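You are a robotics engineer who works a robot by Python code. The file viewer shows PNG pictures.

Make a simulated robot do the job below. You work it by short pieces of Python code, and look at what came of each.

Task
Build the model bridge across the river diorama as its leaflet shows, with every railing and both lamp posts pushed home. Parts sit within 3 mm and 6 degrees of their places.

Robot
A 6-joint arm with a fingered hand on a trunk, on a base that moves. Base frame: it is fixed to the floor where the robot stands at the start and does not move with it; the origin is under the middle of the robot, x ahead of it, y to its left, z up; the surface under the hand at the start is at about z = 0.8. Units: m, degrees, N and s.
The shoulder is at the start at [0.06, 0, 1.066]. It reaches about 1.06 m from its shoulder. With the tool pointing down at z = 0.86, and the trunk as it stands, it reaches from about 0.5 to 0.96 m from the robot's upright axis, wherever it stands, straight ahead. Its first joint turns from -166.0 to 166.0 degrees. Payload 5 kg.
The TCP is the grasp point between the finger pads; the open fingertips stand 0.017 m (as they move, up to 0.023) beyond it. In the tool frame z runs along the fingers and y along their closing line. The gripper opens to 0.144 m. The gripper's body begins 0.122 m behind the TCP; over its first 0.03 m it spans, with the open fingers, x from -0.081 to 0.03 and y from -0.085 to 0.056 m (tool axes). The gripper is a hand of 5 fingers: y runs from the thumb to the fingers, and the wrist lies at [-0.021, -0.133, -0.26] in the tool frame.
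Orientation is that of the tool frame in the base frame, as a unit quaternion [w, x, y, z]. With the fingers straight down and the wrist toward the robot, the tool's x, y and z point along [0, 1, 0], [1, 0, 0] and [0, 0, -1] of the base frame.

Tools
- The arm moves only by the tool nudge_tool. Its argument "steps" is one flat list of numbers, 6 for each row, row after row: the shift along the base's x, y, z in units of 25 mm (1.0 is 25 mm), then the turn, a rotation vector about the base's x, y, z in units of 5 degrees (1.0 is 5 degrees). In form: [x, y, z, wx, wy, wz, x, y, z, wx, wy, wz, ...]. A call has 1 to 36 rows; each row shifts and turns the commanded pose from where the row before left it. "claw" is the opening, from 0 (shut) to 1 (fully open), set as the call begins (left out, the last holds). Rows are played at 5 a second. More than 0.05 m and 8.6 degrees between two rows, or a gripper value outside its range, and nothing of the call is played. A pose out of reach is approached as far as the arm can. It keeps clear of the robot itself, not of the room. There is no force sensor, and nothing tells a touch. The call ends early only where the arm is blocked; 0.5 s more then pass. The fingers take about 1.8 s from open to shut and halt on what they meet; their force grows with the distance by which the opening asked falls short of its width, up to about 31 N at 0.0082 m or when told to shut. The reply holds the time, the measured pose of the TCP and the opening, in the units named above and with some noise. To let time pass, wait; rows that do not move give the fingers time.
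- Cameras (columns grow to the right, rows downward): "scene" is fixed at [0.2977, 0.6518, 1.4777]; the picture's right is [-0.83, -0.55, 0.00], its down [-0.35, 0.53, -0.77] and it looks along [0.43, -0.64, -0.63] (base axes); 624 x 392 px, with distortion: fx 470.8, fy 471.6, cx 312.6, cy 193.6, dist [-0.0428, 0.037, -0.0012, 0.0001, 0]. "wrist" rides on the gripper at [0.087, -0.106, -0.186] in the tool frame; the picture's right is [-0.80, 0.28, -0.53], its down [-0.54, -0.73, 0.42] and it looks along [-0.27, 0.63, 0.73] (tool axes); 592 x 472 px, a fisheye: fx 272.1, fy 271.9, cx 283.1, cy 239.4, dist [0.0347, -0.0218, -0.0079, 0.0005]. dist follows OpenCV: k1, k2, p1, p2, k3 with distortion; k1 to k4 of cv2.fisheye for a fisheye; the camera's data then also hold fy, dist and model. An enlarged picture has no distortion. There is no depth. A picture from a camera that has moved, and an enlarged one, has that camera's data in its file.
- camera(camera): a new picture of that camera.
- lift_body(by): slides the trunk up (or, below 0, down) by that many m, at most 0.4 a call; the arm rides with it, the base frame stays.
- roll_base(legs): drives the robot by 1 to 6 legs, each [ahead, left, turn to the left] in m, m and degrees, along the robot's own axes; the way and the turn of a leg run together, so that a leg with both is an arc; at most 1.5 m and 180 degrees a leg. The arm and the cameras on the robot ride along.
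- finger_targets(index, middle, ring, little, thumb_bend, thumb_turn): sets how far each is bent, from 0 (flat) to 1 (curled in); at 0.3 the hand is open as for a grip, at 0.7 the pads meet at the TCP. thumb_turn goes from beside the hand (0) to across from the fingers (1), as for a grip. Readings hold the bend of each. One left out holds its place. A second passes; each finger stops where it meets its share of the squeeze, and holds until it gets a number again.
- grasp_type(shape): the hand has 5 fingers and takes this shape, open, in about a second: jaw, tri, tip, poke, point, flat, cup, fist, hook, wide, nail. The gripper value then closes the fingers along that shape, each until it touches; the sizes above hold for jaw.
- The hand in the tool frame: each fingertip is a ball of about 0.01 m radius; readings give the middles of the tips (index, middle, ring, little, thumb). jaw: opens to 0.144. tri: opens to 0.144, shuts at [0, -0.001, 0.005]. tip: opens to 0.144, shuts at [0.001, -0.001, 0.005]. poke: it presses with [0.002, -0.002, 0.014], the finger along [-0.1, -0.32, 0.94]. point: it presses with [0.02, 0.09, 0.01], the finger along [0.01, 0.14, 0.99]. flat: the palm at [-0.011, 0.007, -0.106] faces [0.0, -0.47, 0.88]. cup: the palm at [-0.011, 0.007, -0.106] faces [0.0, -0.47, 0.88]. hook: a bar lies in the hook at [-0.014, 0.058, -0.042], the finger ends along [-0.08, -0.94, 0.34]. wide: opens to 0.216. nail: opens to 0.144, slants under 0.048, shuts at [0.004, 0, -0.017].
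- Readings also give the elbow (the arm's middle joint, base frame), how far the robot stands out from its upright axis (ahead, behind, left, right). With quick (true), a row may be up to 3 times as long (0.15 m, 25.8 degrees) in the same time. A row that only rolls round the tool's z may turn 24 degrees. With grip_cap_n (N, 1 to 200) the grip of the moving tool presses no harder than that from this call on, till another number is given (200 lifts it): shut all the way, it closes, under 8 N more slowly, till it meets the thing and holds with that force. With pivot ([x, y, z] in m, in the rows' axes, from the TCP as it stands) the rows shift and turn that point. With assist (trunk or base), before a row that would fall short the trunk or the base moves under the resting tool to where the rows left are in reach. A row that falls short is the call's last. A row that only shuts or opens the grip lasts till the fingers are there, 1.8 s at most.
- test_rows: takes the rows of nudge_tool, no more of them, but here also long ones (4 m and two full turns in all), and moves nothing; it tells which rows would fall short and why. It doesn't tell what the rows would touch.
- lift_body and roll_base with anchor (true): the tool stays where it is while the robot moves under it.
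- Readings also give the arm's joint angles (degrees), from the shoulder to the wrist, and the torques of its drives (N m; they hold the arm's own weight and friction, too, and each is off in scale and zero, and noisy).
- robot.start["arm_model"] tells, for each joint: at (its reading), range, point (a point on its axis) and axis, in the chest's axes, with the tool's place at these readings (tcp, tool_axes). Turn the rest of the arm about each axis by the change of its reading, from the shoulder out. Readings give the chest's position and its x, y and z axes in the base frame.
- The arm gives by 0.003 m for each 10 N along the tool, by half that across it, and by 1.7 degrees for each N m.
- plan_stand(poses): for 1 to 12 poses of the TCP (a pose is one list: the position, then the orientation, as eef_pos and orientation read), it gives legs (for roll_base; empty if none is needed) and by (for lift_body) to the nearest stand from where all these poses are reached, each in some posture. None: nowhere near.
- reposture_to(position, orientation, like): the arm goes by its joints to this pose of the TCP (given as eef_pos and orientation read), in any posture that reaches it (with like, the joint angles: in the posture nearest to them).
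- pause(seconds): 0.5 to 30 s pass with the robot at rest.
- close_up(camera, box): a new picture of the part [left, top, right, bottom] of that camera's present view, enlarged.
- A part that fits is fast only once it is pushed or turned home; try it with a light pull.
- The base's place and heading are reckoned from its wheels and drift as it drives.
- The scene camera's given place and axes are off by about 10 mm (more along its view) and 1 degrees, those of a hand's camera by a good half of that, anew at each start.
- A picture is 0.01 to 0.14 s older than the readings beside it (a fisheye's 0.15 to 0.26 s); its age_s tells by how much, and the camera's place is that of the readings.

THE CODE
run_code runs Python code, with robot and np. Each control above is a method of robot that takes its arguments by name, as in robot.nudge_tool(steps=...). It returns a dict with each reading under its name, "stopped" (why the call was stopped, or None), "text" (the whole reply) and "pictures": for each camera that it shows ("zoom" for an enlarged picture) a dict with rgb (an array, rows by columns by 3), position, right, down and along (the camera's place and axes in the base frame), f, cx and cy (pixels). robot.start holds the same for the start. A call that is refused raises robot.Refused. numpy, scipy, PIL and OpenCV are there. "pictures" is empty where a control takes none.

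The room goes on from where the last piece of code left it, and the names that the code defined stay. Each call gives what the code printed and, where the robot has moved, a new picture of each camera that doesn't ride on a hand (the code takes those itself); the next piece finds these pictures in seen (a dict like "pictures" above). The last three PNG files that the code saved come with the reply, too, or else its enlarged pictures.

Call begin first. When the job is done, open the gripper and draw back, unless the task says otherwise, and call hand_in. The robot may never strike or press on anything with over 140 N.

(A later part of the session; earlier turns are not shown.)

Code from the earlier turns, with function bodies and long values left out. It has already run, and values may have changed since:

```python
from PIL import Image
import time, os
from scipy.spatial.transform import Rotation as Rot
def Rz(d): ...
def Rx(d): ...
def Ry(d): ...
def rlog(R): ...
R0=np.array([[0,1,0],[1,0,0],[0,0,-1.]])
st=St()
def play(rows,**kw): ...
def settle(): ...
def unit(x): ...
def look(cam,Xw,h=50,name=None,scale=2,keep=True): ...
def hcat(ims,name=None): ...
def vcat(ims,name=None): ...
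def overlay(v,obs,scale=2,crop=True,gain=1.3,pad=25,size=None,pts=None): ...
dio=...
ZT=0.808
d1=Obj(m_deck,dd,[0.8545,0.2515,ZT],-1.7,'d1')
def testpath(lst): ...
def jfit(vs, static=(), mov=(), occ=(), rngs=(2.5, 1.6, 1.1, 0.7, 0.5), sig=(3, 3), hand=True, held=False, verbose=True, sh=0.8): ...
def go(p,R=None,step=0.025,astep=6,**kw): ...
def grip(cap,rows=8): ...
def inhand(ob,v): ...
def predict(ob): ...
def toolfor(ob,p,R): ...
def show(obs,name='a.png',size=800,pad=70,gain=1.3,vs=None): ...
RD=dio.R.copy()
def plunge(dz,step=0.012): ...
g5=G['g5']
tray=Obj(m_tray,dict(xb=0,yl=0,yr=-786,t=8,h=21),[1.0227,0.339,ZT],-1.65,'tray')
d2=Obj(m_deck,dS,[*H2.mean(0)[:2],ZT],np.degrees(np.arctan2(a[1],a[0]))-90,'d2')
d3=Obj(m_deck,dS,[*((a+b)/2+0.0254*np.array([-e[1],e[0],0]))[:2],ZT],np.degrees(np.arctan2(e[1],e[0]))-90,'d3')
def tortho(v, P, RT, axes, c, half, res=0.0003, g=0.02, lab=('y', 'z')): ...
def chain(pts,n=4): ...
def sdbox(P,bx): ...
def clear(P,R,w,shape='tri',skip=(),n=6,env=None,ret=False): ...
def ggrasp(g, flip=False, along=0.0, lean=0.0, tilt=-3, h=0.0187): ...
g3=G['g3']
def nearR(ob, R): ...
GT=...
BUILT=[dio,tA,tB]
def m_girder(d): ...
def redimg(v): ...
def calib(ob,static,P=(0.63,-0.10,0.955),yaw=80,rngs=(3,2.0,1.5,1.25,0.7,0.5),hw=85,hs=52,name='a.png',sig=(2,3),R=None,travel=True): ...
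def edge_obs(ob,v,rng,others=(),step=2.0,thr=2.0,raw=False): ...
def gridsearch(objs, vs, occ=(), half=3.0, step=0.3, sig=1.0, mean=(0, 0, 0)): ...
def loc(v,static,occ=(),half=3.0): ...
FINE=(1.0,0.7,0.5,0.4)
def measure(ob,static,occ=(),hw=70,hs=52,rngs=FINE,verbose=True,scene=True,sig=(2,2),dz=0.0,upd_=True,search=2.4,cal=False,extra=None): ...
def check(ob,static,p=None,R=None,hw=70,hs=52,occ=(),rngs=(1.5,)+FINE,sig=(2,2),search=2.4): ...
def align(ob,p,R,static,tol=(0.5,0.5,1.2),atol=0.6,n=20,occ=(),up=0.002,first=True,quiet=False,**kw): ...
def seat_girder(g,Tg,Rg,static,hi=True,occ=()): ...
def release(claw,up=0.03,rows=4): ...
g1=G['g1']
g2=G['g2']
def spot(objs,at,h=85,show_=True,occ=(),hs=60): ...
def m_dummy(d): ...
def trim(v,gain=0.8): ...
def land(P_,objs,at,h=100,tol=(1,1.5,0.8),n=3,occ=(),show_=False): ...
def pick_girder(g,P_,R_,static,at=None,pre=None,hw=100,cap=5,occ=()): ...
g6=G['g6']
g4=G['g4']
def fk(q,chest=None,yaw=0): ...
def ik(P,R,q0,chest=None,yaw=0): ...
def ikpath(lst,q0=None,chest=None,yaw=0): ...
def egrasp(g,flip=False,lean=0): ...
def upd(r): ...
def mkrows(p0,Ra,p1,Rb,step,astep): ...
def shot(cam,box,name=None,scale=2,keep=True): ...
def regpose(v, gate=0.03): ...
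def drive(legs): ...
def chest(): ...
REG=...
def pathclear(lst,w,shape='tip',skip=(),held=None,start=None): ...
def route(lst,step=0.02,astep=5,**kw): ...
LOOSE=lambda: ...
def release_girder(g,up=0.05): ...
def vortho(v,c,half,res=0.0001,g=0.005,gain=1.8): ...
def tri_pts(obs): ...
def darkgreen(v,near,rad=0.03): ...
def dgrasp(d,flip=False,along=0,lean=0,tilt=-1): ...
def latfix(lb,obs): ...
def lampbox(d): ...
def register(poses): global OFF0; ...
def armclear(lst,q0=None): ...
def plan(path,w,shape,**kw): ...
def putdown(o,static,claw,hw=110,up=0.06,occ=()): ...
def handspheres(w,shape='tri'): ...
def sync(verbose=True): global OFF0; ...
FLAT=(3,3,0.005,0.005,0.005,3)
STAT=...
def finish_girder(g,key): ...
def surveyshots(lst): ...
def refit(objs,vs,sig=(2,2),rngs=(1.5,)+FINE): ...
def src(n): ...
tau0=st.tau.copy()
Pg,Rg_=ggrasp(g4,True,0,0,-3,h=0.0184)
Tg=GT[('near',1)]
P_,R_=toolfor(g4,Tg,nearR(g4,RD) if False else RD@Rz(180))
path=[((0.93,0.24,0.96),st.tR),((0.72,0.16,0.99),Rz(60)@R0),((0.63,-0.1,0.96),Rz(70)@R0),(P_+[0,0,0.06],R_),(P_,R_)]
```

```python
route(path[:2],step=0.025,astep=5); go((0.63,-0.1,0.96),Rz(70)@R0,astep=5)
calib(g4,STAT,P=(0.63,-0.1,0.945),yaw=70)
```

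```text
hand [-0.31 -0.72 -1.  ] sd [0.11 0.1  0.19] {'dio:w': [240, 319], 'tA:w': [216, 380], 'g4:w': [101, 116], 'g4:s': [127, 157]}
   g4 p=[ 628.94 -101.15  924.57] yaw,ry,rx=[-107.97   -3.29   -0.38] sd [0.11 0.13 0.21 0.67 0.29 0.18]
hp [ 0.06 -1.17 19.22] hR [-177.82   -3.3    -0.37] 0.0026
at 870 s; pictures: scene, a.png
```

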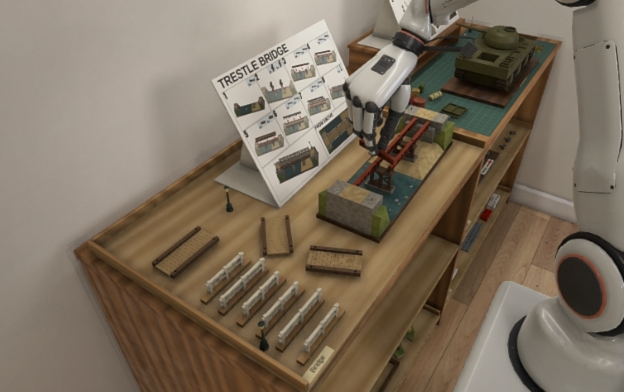

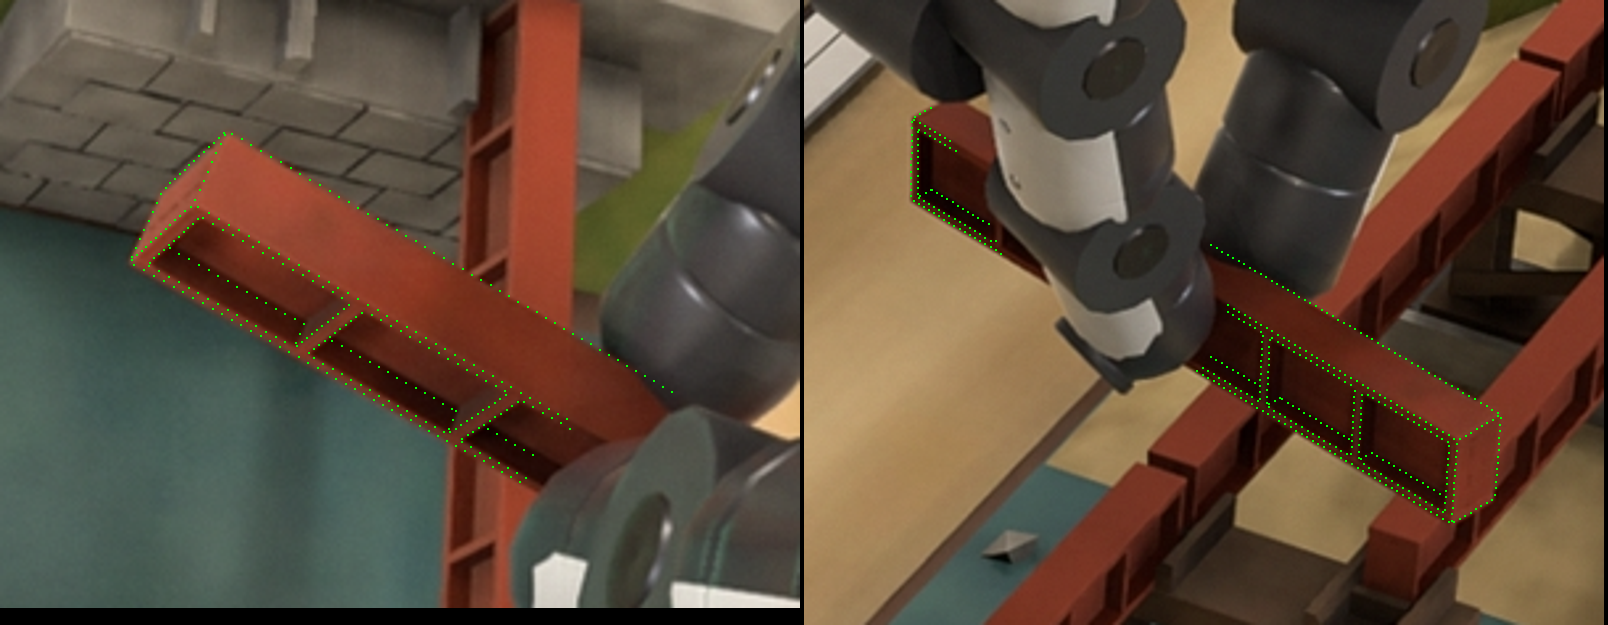

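```python
print(nearR(g4,RD)[:,0])
finish_girder(g4,('near',1))
```

```text
[-1.     -0.0055  0.    ]
[(1.7, 'index', 'g3'), (28.4, 'thumb', 'dio'), (33.9, 'thumb', 'tA')]
hand [(41.1, 'held', 'dio'), (13.6, 'held', 'dio')]
arm [((281, 'leaflet'), 0.0, [43, -3, 130, 45, 36, -93]), ((342, 'leaflet'), 0.0, [43, 0, 132, 52, 34, -100])]
every row is in reach
0 err [-0.25 -0.22 -0.04] ang [ 0.09 -0.34  0.25] hp [-0.1 -1.5 19.2] [[213, 271], [26, 33], [16, 18], [80, 117], [68, 145]]
0 err [ 0.63  0.12 -0.5 ] ang [ 0.15 -0.25 -0.2 ] hp [-0.1 -1.6 19.2] [[178, 231], [4, 4], [69, 111], [57, 126]]
1 err [ 0.7  -0.68 -0.36] ang [ 0.19 -0.29 -0.72] hp [ 0.  -1.1 19.3] [[190, 232], [5, 7], [96, 117], [80, 126]]
2 err [ 0.22  0.66 -0.06] ang [ 0.23 -0.26 -0.27] hp [ 0.1 -1.2 19.2] [[190, 236], [5, 5], [90, 111], [80, 126]]
3 err [ 0.09 -0.39 -0.5 ] ang [ 0.19 -0.02  0.25] hp [ 0.1 -1.2 19.3] [[181, 226], [93, 116], [82, 126]]
hand [-0.52 -0.   -1.04] sd [0.12 0.08 0.26] {'dio:w': [163, 206], 'tA:w': [4, 8], 'g4:w': [83, 93], 'g4:s': [73, 113]}
   g4 p=[610.06 -77.31 869.23] yaw,ry,rx=[-179.85    0.63   -0.38] sd [0.26 0.17 0.47 0.69 0.7  0.4 ]
seat [ 0.34 -0.41 -0.07] [ 0.0937 -0.7879 19.4148] 0.0028
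off 0.0992816654426238 w 0.012799999999999999
0.0105 [[0.0005, 0.0157, 0.0059], [0.0, -0.0171, 0.004]]
hand [-0.15  0.08 -0.6 ] sd [0.12 0.11 0.24] {'dio:w': [277, 358], 'tA:w': [60, 80], 'g4:w': [146, 165], 'g4:s': [131, 224]}
   g4 p=[609.64 -77.36 870.07] yaw,ry,rx=[-179.89    0.06    0.09] sd [0.17 0.2  0.37 0.44 0.48 0.2 ]
off mm [-0.08 -0.46  0.77] deg [-0.09 -0.06 -0.21]
at 889 s; pictures: scene, a.png, c.png
```

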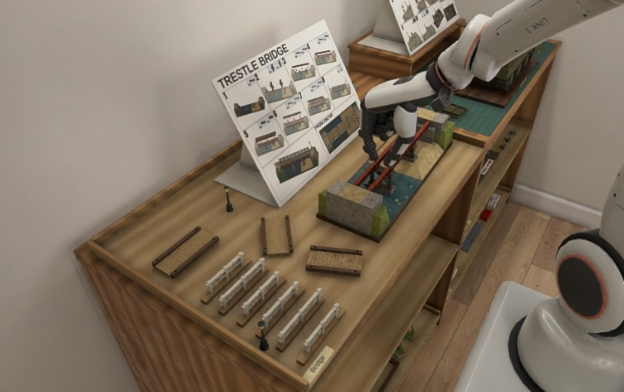

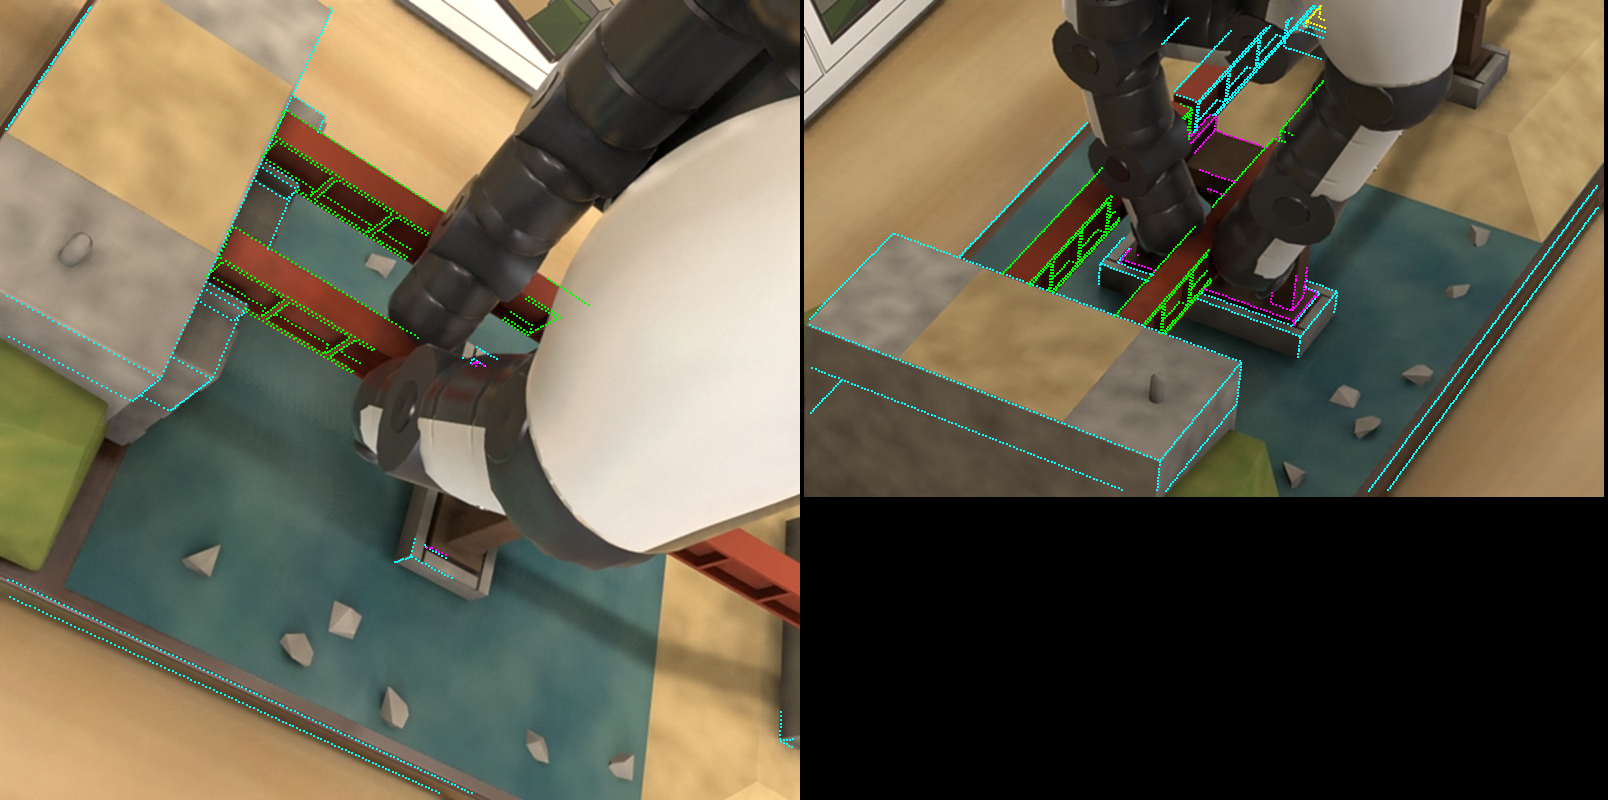

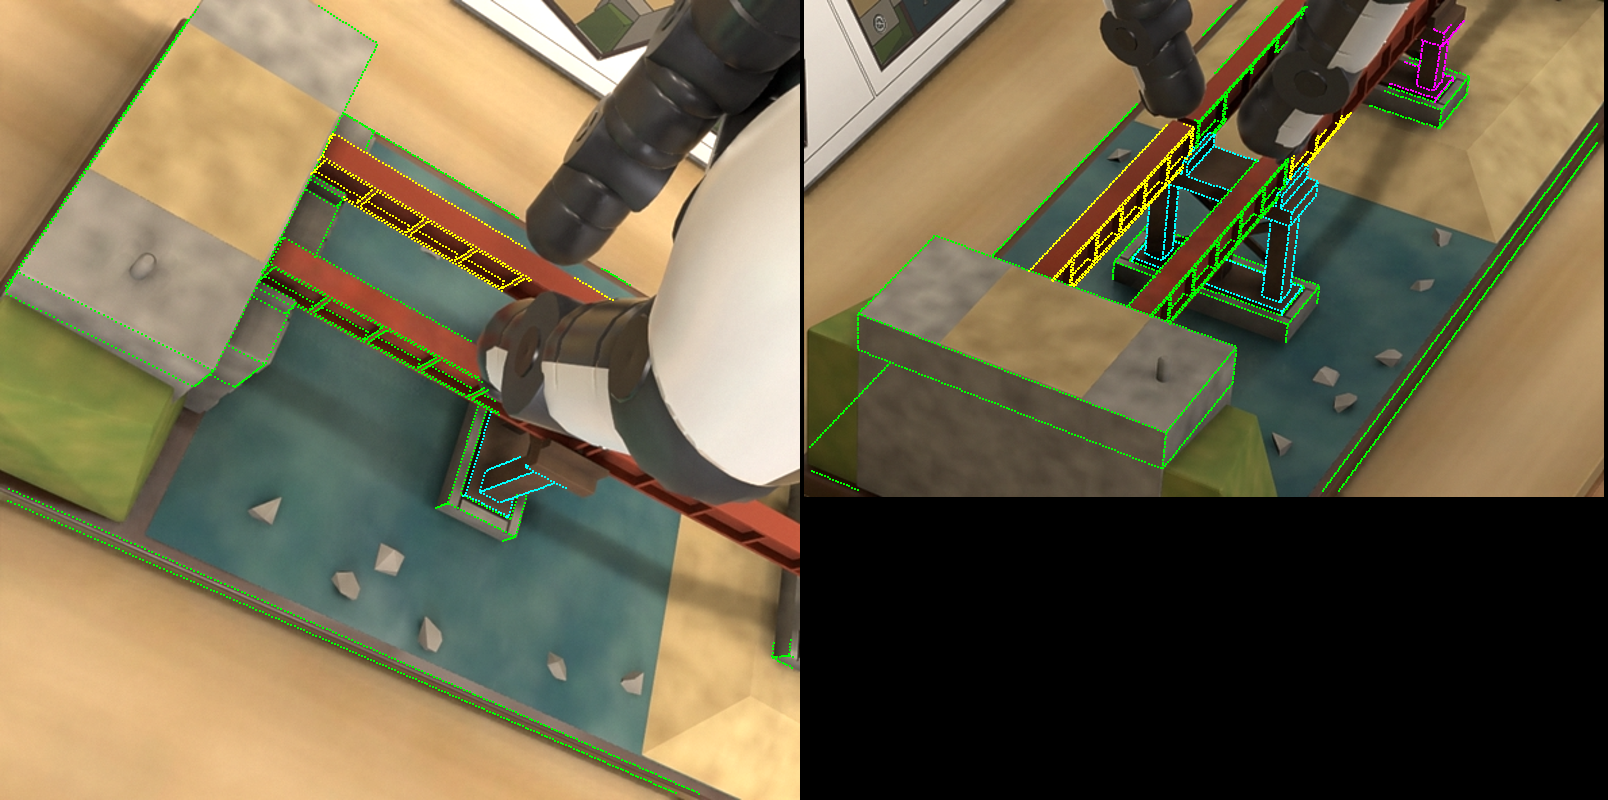

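```python
for g,k in ((g3,('far',1)),(g2,('far',2)),(g1,('far',3)),(g4,('near',1)),(g5,('near',2)),(g6,('near',3))):
    g.p[2]=GT[k][2]; g.R=Rz(g.ypr()[0])
path=[(st.tp+[0,0,0.05],st.tR),((0.70,-0.05,1.04),Rz(10)@R0)]
if plan(path,0.012,'tip'):
    route(path); settle()
    drive([[-0.131,-0.159,0.2]])
    print(testpath(REG)[:100])
    register([REG[2],REG[0],REG[1],REG[3]]); sync()
```

```text
hand [(57.7, 'nailI', 'g3'), (96.5, 'nailT', 'g4')]
arm [((376, 'leaflet'), 0.0, [43, -6, 127, 36, 42, -86]), ((311, 'leaflet'), 0.0, [34, 4, 107, 21, 53, -78])]
every row is in reach
[-0.0008, 0.0045, 0.1] [-0.0017, 0.0034, 1.064]
every row is in reach
fingertips at the last pose, as now bent (base frame): [[0.717, -0.359, 0.984]
[-0.1  -0.58 -0.65] [-0.008  0.075 -0.109] 401 vs cmd [ 1.61 -0.95  0.03]
[ 0.32  0.84 -1.2 ] [ 0.008  0.023 -0.195] 282 vs cmd [ 0.12  0.17 -0.83]
[ 0.32 -1.51 -0.25] [-0.057 -0.158 -0.045] 352 vs cmd [ 1.   -0.37 -0.52]
[-1.11 -1.47 -0.14] [-0.024 -0.036 -0.062] 280 vs cmd [0.46 0.25 0.38]
correction [ 0.0328  0.0229 -0.0766] [-1.0018  0.0629  0.0356] off [-0.6681 -0.8141  0.0878]
sync: cmd - my target [-0.1 -1.5 -0.4]
at 907 s; pictures: scene, a.png
```

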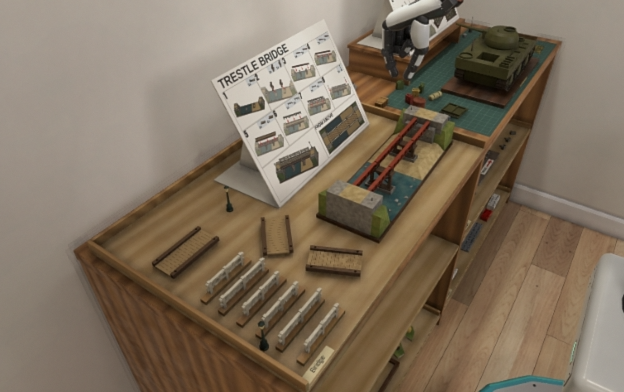

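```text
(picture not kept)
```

```python
go((0.74,-0.17,1.0),Rz(-15)@Ry(-10)@R0); settle(); print(clear(st.p,st.R,0.012,'tip',n=2))
ims=[]
for y in (-0.015,-0.115,-0.215,-0.315):
    z=0.935; X=np.array([0.7786+0.579*(z-0.808),y,z]); v=look('wrist',X,62,keep=False)
    RT=np.stack([[0,-1,0],-unit(np.array([0.579,0,1.])),np.cross([0,-1,0],-unit(np.array([0.579,0,1.])))],1)
    ims.append(tortho(v,X,RT,[(1,0,0),(0,1,0)],[0,0,0],(0.055,0.05),0.00015,1.0).point(lambda a:int(a/1.4)))
vcat([hcat(ims[:2],'b.png'),hcat(ims[2:],'b.png')],'a.png'); os.remove('b.png')
```

```text
[(103.2, 'nailI', 'leaflet'), (122.5, 'nailT', 'g2')]
at 911 s; pictures: scene, a.png
```

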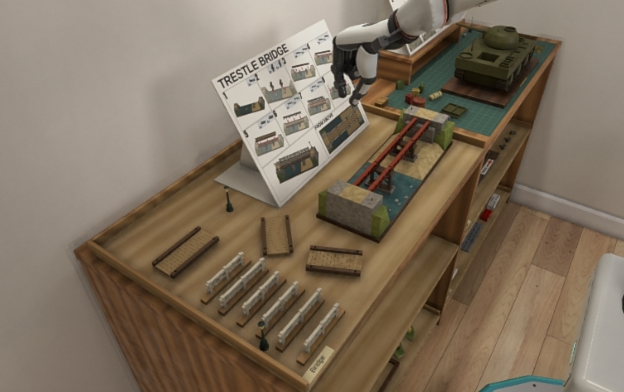

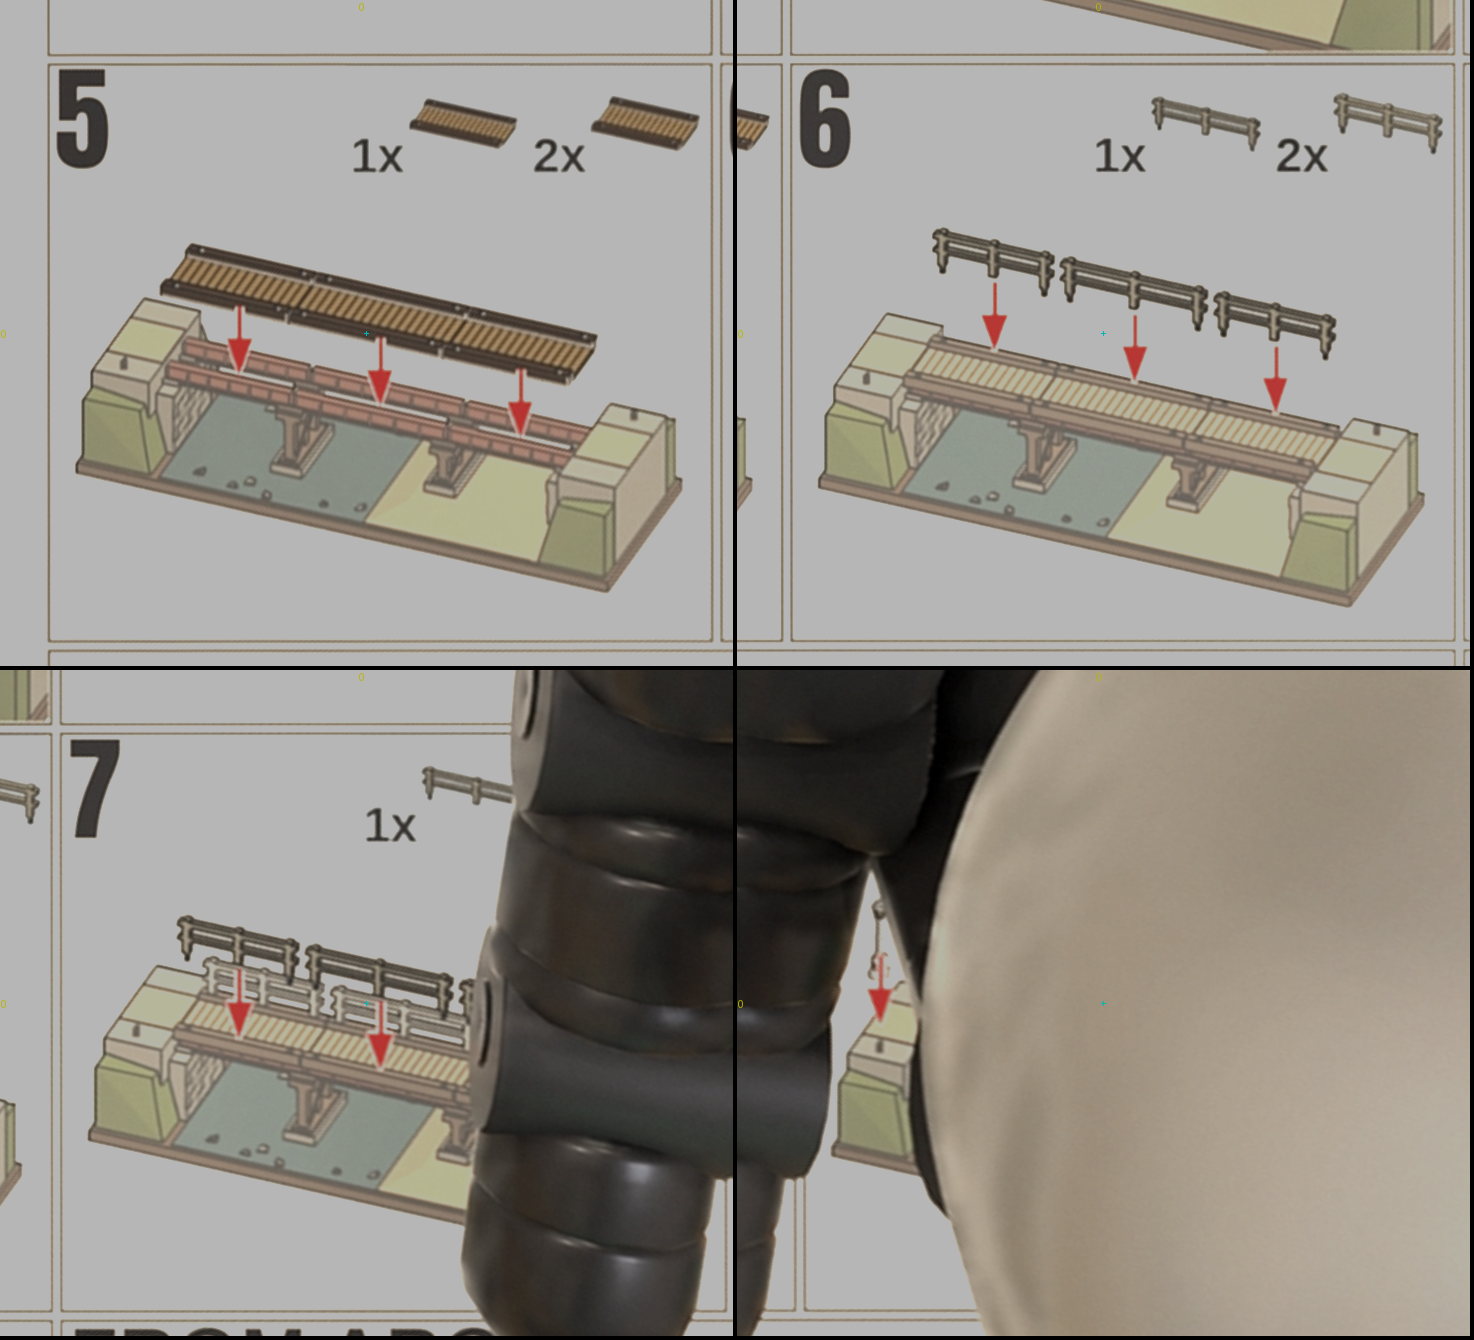

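```python
go((0.68,-0.05,1.02),Rz(20)@R0); upd(robot.grasp_type(shape='tri')); play([[0]*6]*5,claw=0.48); sync()
Pd,Rd=dgrasp(d2,True); print(Pd,clear(Pd,Rd,0.069,'tri',skip=[d2],n=4))
path=[(Pd+[0,0,0.12],Rd),(Pd+[0,0,0.035],Rd)]
if plan(path+[(Pd,Rd)],0.069,'tri',skip=[d2]):
    route(path,step=0.02); settle(); print(st.w,st.tips[[0,1,4]])
    v=spot([d2,d3,d1],d2.p+[-0.02,0.02,0],130,True)
```

```text
sync: cmd - my target [-0.3  0.4 -0.3]
[0.7335 0.1201 0.8265] [(0.6, 'nailT', 'table'), (34.9, 'thumb', 'd3'), (39.2, 'little', 'leaflet'), (44.5, 'index', 'r1')]
hand [(64.8, 'nailT', 'dio'), (45.8, 'nailT', 'd3'), (34.9, 'thumb', 'd3')]
arm [((211, 'leaflet'), 0.0, [-1, 28, 89, 27, 44, -76]), ((168, 'leaflet'), 0.0, [-1, 34, 92, 39, 36, -86]), ((151, 'leaflet'), 0.0, [-1, 38, 93, 45, 33, -90])]
every row is in reach
0.0695 [[ 0.0121  0.0453  0.0061]
 [-0.013   0.0453  0.005 ]
 [ 0.0004 -0.0453  0.0041]]
landed [1.37 0.   0.95] read [ 1.4 -0.2  1. ] sd [0.08 0.06 0.13] {'d2:w': [257, 294], 'd3:w': [276, 319], 'd1:w': [238, 303]}
at 921 s; pictures: scene, a.png
```

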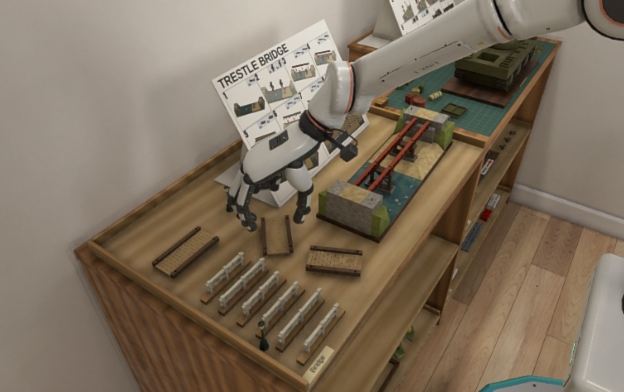

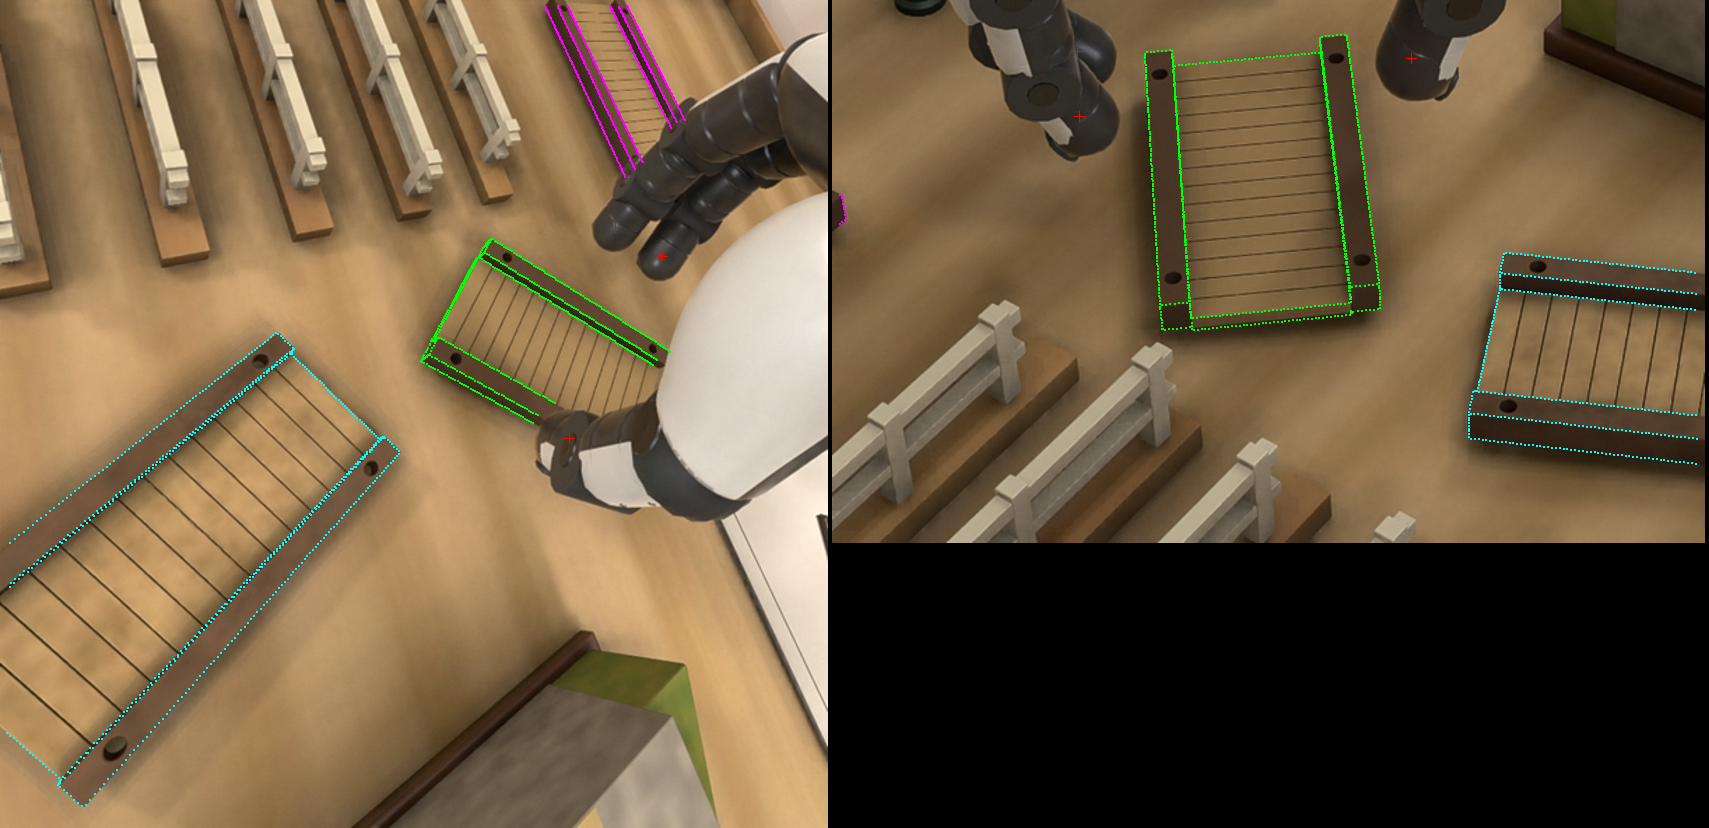

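```python
trim(v); SD=[d2,d3,d1]; at=d2.p+[-0.02,0.02,0]
v=land(Pd+[0,0,0.0003],SD,at,130,tol=(1.2,1.2,1.0),n=2); inhand(d2,v); grip(6); measure(d2,[d3,d1],hw=130,hs=60,rngs=(1.5,)+FINE); print(d2.hp*1000)
go(st.tp+[0,0,0.015],step=0.005); go(st.tp+[0,0,0.05],step=0.015); settle(); measure(d2,[d3,d1],hw=130,hs=60,rngs=(1.5,)+FINE); print(d2.hp*1000); show([d2])
for ang in (50,60,70):
    for Pq in ((0.62,0.12,1.05),(0.66,0.15,1.1)):
        print(ang,Pq); plan([((0.66,0.1,1.0),Rz(20)@R0),(Pq,Rx(ang)@Rz(0)@R0)],0.058,'tri',held=d2)
```

```text
landed [0.4  0.13 0.44] read [-0.1  1.1  1. ] sd [0.12 0.08 0.2 ] {'d2:w': [237, 289], 'd3:w': [237, 249], 'd1:w': [215, 263]}
width 0.052 tips [[0.0129, 0.0353, 0.0056], [-0.0129, 0.0363, 0.0061], [-0.0006, -0.0412, 0.0046]]
hand [ 0.29  0.18 -0.5 ] sd [0.14 0.12 0.22] {'d3:w': [169, 180], 'd1:w': [182, 220], 'd2:w': [219, 274], 'd2:s': [334, 359]}
   d2 p=[732.11 118.35 807.8 ] yaw,ry,rx=[-138.19    0.43   -0.12] sd [0.17 0.09 0.26 0.2  0.18 0.07]
[-0.3974 -2.6587 19.7483]
hand [-0.33 -0.83  0.31] sd [0.13 0.11 0.24] {'d3:w': [107, 168], 'd1:w': [317, 364], 'd2:w': [229, 266], 'd2:s': [327, 389]}
   d2 p=[732.44 118.82 871.91] yaw,ry,rx=[-139.22    0.7     1.46] sd [0.16 0.1  0.24 0.18 0.18 0.07]
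[-0.3246 -2.9511 19.5133]
50 (0.62, 0.12, 1.05)
hand [(53.2, 'held', 'dio'), (102.7, 'held', 'dio')]
arm [((230, 'leaflet'), 0.0, [-4, 10, 106, 11, 34, -40]), ((325, 'leaflet'), 0.0, [13, 7, 119, 63, 56, -64])]
every row is in reach
50 (0.66, 0.15, 1.1)
hand [(53.2, 'held', 'dio'), (109.6, 'held', 'dio')]
arm [((230, 'leaflet'), 0.0, [-4, 10, 106, 11, 34, -40]), ((322, 'leaflet'), 0.0, [8, 9, 109, 58, 54, -52])]
every row is in reach
60 (0.62, 0.12, 1.05)
hand [(53.2, 'held', 'dio'), (101.5, 'held', 'dio')]
arm [((230, 'leaflet'), 0.0, [-4, 10, 106, 11, 34, -40]), ((322, 'leaflet'), 0.0, [16, 12, 120, 69, 66, -72])]
every row is in reach
60 (0.66, 0.15, 1.1)
hand [(53.2, 'held', 'dio'), (107.1, 'held', 'dio')]
arm [((230, 'leaflet'), 0.0, [-4, 10, 106, 11, 34, -40]), ((320, 'leaflet'), 0.0, [11, 12, 111, 67, 62, -60])]
every row is in reach
70 (0.62, 0.12, 1.05)
hand [(53.2, 'held', 'dio'), (100.6, 'held', 'dio')]
arm [((230, 'leaflet'), 0.0, [-4, 10, 106, 11, 34, -40]), ((312, 'leaflet'), 0.0, [18, 17, 120, 73, 76, -78])]
every row is in reach
70 (0.66, 0.15, 1.1)
hand [(53.2, 'held', 'dio'), (105.4, 'held', 'dio')]
arm [((230, 'leaflet'), 0.0, [-4, 10, 106, 11, 34, -40]), ((303, 'leaflet'), 0.0, [13, 16, 113, 74, 70, -68])]
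every row is in reach
at 929 s; pictures: scene, a.png
```

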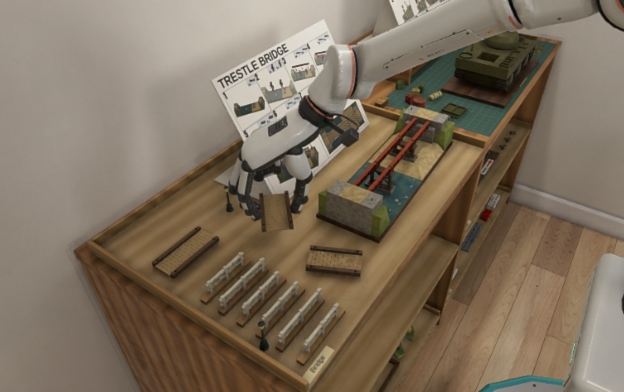

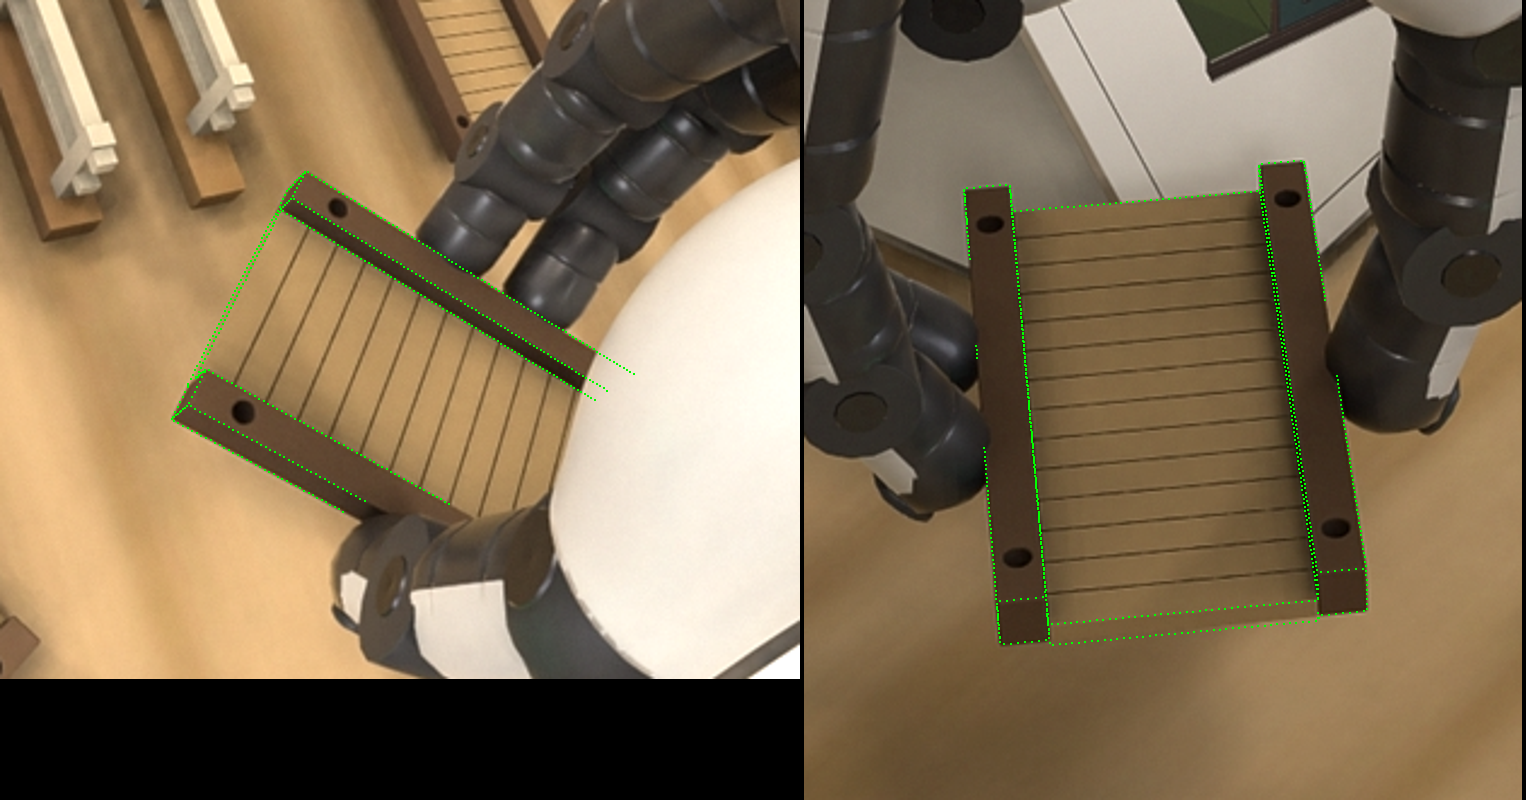

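```python
path=[((0.70,0.12,0.96),Rz(15)@R0),((0.66,0.13,1.0),Rx(66)@R0)]
if plan(path,0.058,'tri',held=d2):
    route(path,astep=4); settle(); predict(d2); s=look('scene',d2.p,45,keep=False); a=look('wrist',d2.p,100,keep=False)
    jfit([a,s],[],[d2],rngs=(3,2,1.5)+FINE,hand=False); sU=s; dU=d2.copy()
    hcat([overlay(s,[d2],crop=False,scale=1.5,gain=1.8),Image.fromarray(np.clip(s['rgb']*2.0,0,255).astype(np.uint8)).resize((936,588),Image.BICUBIC)],'a.png')
```

```text
hand [(55.1, 'held', 'r2'), (72.5, 'held', 'dio')]
arm [((213, 'leaflet'), 0.0, [-7, 18, 102, 5, 28, -25]), ((260, 'leaflet'), 0.0, [14, 25, 114, 77, 70, -80])]
every row is in reach
hand [0. 0. 0.] sd [0. 0. 0.] {'d2:w': [251, 270], 'd2:s': [242, 374]}
   d2 p=[656.43 147.18 991.59] yaw,ry,rx=[-178.51    1.14  -65.62] sd [0.05 0.05 0.07 0.08 0.07 0.1 ]
at 936 s; pictures: scene, a.png
```

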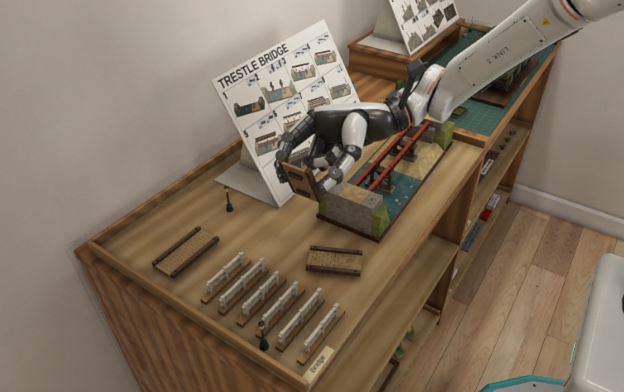

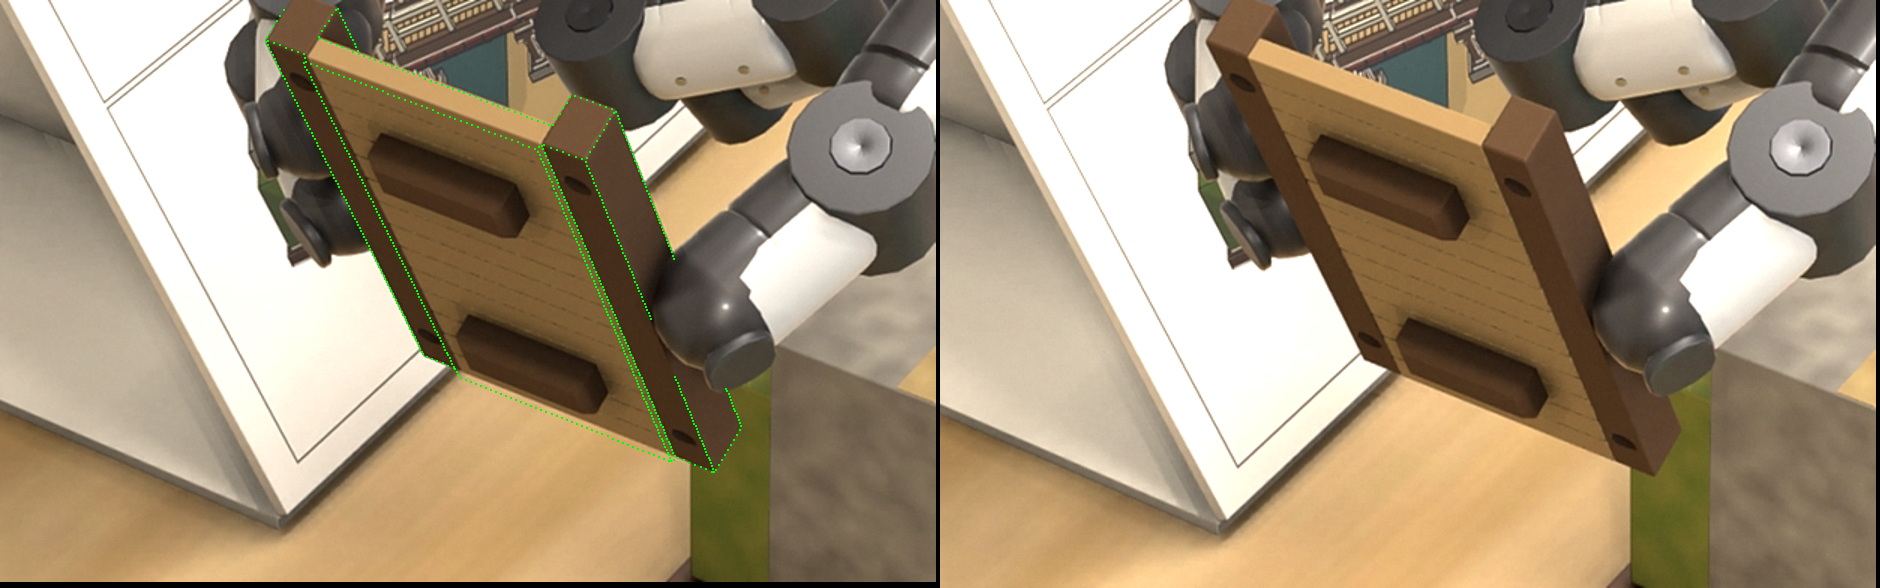

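```python
s2=dict(sU); s2['rgb']=np.clip(sU['rgb']*1.8,0,255).astype(np.uint8)
hcat([tortho(s2,dU.p,dU.R,[(1,0,0),(0,1,0)],[0,0,z],(0.034,0.055),0.00012,0.005) for z in (0.00614,0.0)],'a.png')
route([((0.70,0.12,0.97),Rz(15)@R0),((0.66,0.0,0.97),Rz(40)@R0)],astep=4); settle()
```

```text
at 942 s; pictures: scene, a.png
```

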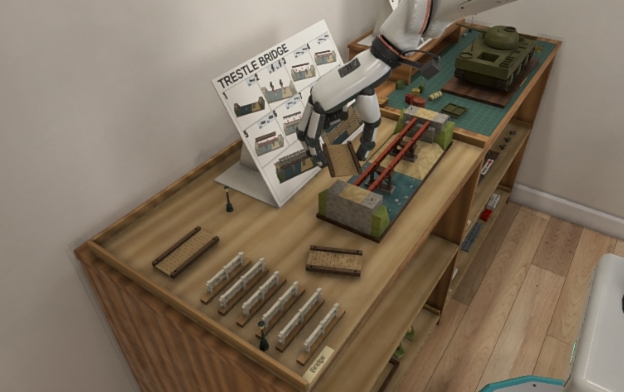

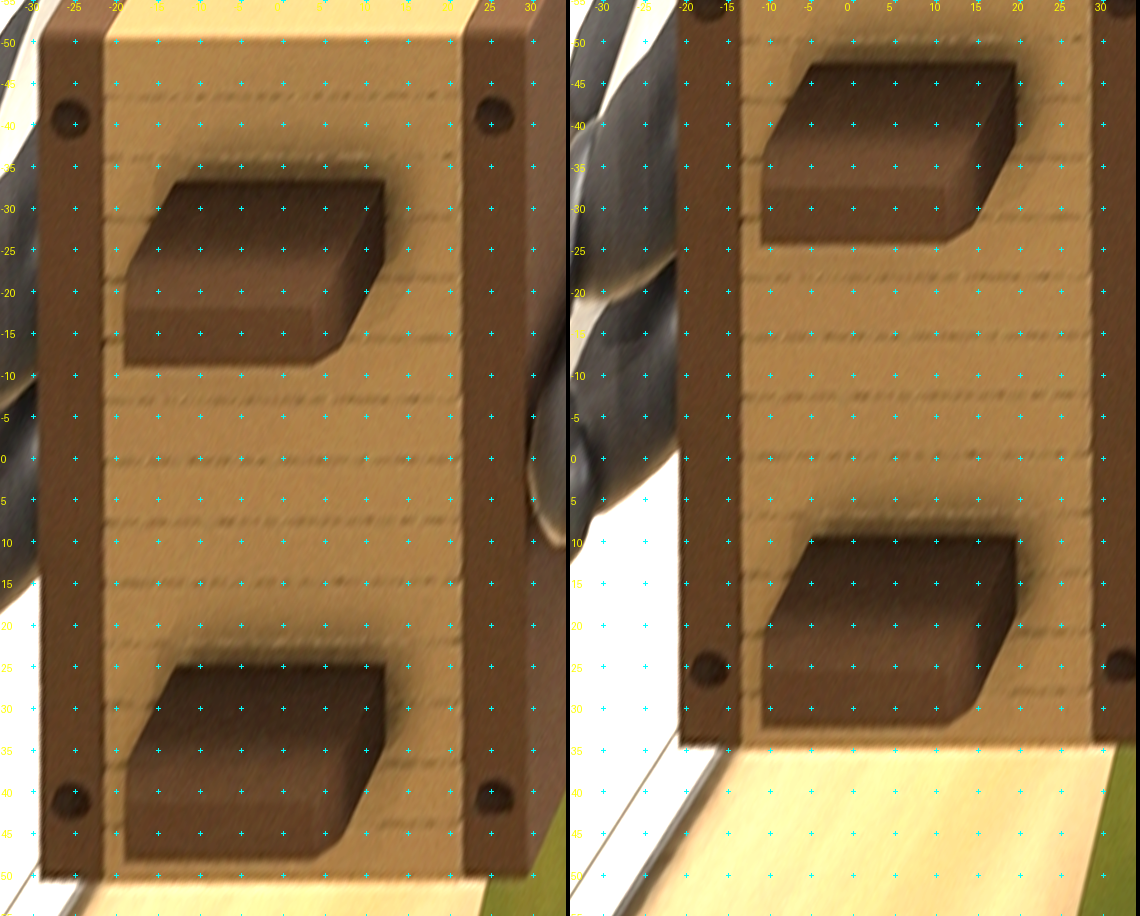

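```python
for d in (d1,d2,d3): d.d['z0']=d.d['k0']
DZ=74.63-6.14
DT={1:dio.w([0,113.4,DZ]),2:dio.w([0,0,DZ]),3:dio.w([0,-113.4,DZ])}
def PLACED(): return [o for o in BUILT if o not in STAT]
def seat_deck(d,Tg,static=None,n=12,tolY=0.4):
    static=static or STAT; occ=[o for o in BUILT if o not in static]
    Rg=nearR(d,RD); P_,R_=toolfor(d,Tg,Rg); print(clear(P_,R_,0.069,'tri',skip=[d],n=3))
    if not plan([(P_+[0,0,0.05],R_),(P_+[0,0,0.02],R_)],0.058,'tri',held=d): return False
    go(P_+[0,0,0.05],R_,astep=5); go(P_+[0,0,0.02],step=0.01)
    kw=dict(hw=105,hs=58,sig=(0.6,0.3,0.3,0.8,0.8,0.5),cal=True,search=0,occ=occ)
    if not align(d,Tg+[0,0,0.009],Rg,static,tol=(0.6,tolY,1.3),atol=(0.6,0.8,0.4),n=n,**kw): return False
    t0=st.tau.copy(); h=(d.p-Tg)[2]; plunge(h-0.001,step=0.01)
    measure(d,static,hw=105,hs=58,sig=(1,1,1,2,2,1),cal=True,search=0,occ=occ); print('seat',np.round((d.p-Tg)@RD*1000,2),np.round(np.degrees(rlog(d.R@Rg.T)),2),d.hp*1000,st.w,'tau',st.tau-t0); return True
calib(d2,STAT,P=(0.63,-0.10,0.955),yaw=70,hw=105,hs=58,name='b.png')
ok=seat_deck(d2,DT[1]); show([d2]+BUILT,size=800)
```

```text
hand [-0.32  1.42 -0.42] sd [0.11 0.11 0.21] {'dio:w': [212, 312], 'tA:w': [179, 299], 'd2:w': [233, 275], 'd2:s': [246, 263]}
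   d2 p=[ 628.07 -102.7   935.27] yaw,ry,rx=[-108.36   -1.22    0.19] sd [0.1  0.1  0.19 0.12 0.12 0.09]
hp [-0.32 -3.6  19.59] hR [-178.28   -1.17    0.22] 0.0516
[(11.7, 'thumb', 'g4'), (16.9, 'middle', 'g3'), (25.3, 'index', 'dio')]
hand [(43.6, 'held', 'diox'), (15.0, 'held', 'dio')]
arm [((282, 'leaflet'), 0.0, [13, 8, 118, 18, 21, -37]), ((317, 'leaflet'), 0.0, [13, 11, 119, 26, 17, -43])]
every row is in reach
0 err [0.25 0.73 0.36] ang [-0.34 -0.12 -0.34] hp [-0.4 -3.6 19.6] [[230, 281], [88, 104], [237, 267], [301, 315]]
1 err [-0.28  0.05  0.14] ang [0.06 0.14 0.13] hp [-0.4 -3.8 19.5] [[240, 273], [79, 92], [234, 272], [304, 319]]
hand [-0.14  0.67 -0.3 ] sd [0.1  0.09 0.19] {'dio:w': [196, 266], 'tB:w': [50, 80], 'd2:w': [248, 270], 'd2:s': [265, 289]}
   d2 p=[626.09 -77.24 878.17] yaw,ry,rx=[-179.43   -0.02   -0.18] sd [0.14 0.1  0.24 0.13 0.17 0.1 ]
seat [-0.73  0.17  1.68] [0.18 0.02 0.26] [-0.5099 -3.5245 19.6122] 0.0516 tau [ 0.19  1.15  0.    0.62 -0.1   0.19 -0.05]
at 953 s; pictures: scene, b.png, a.png
```

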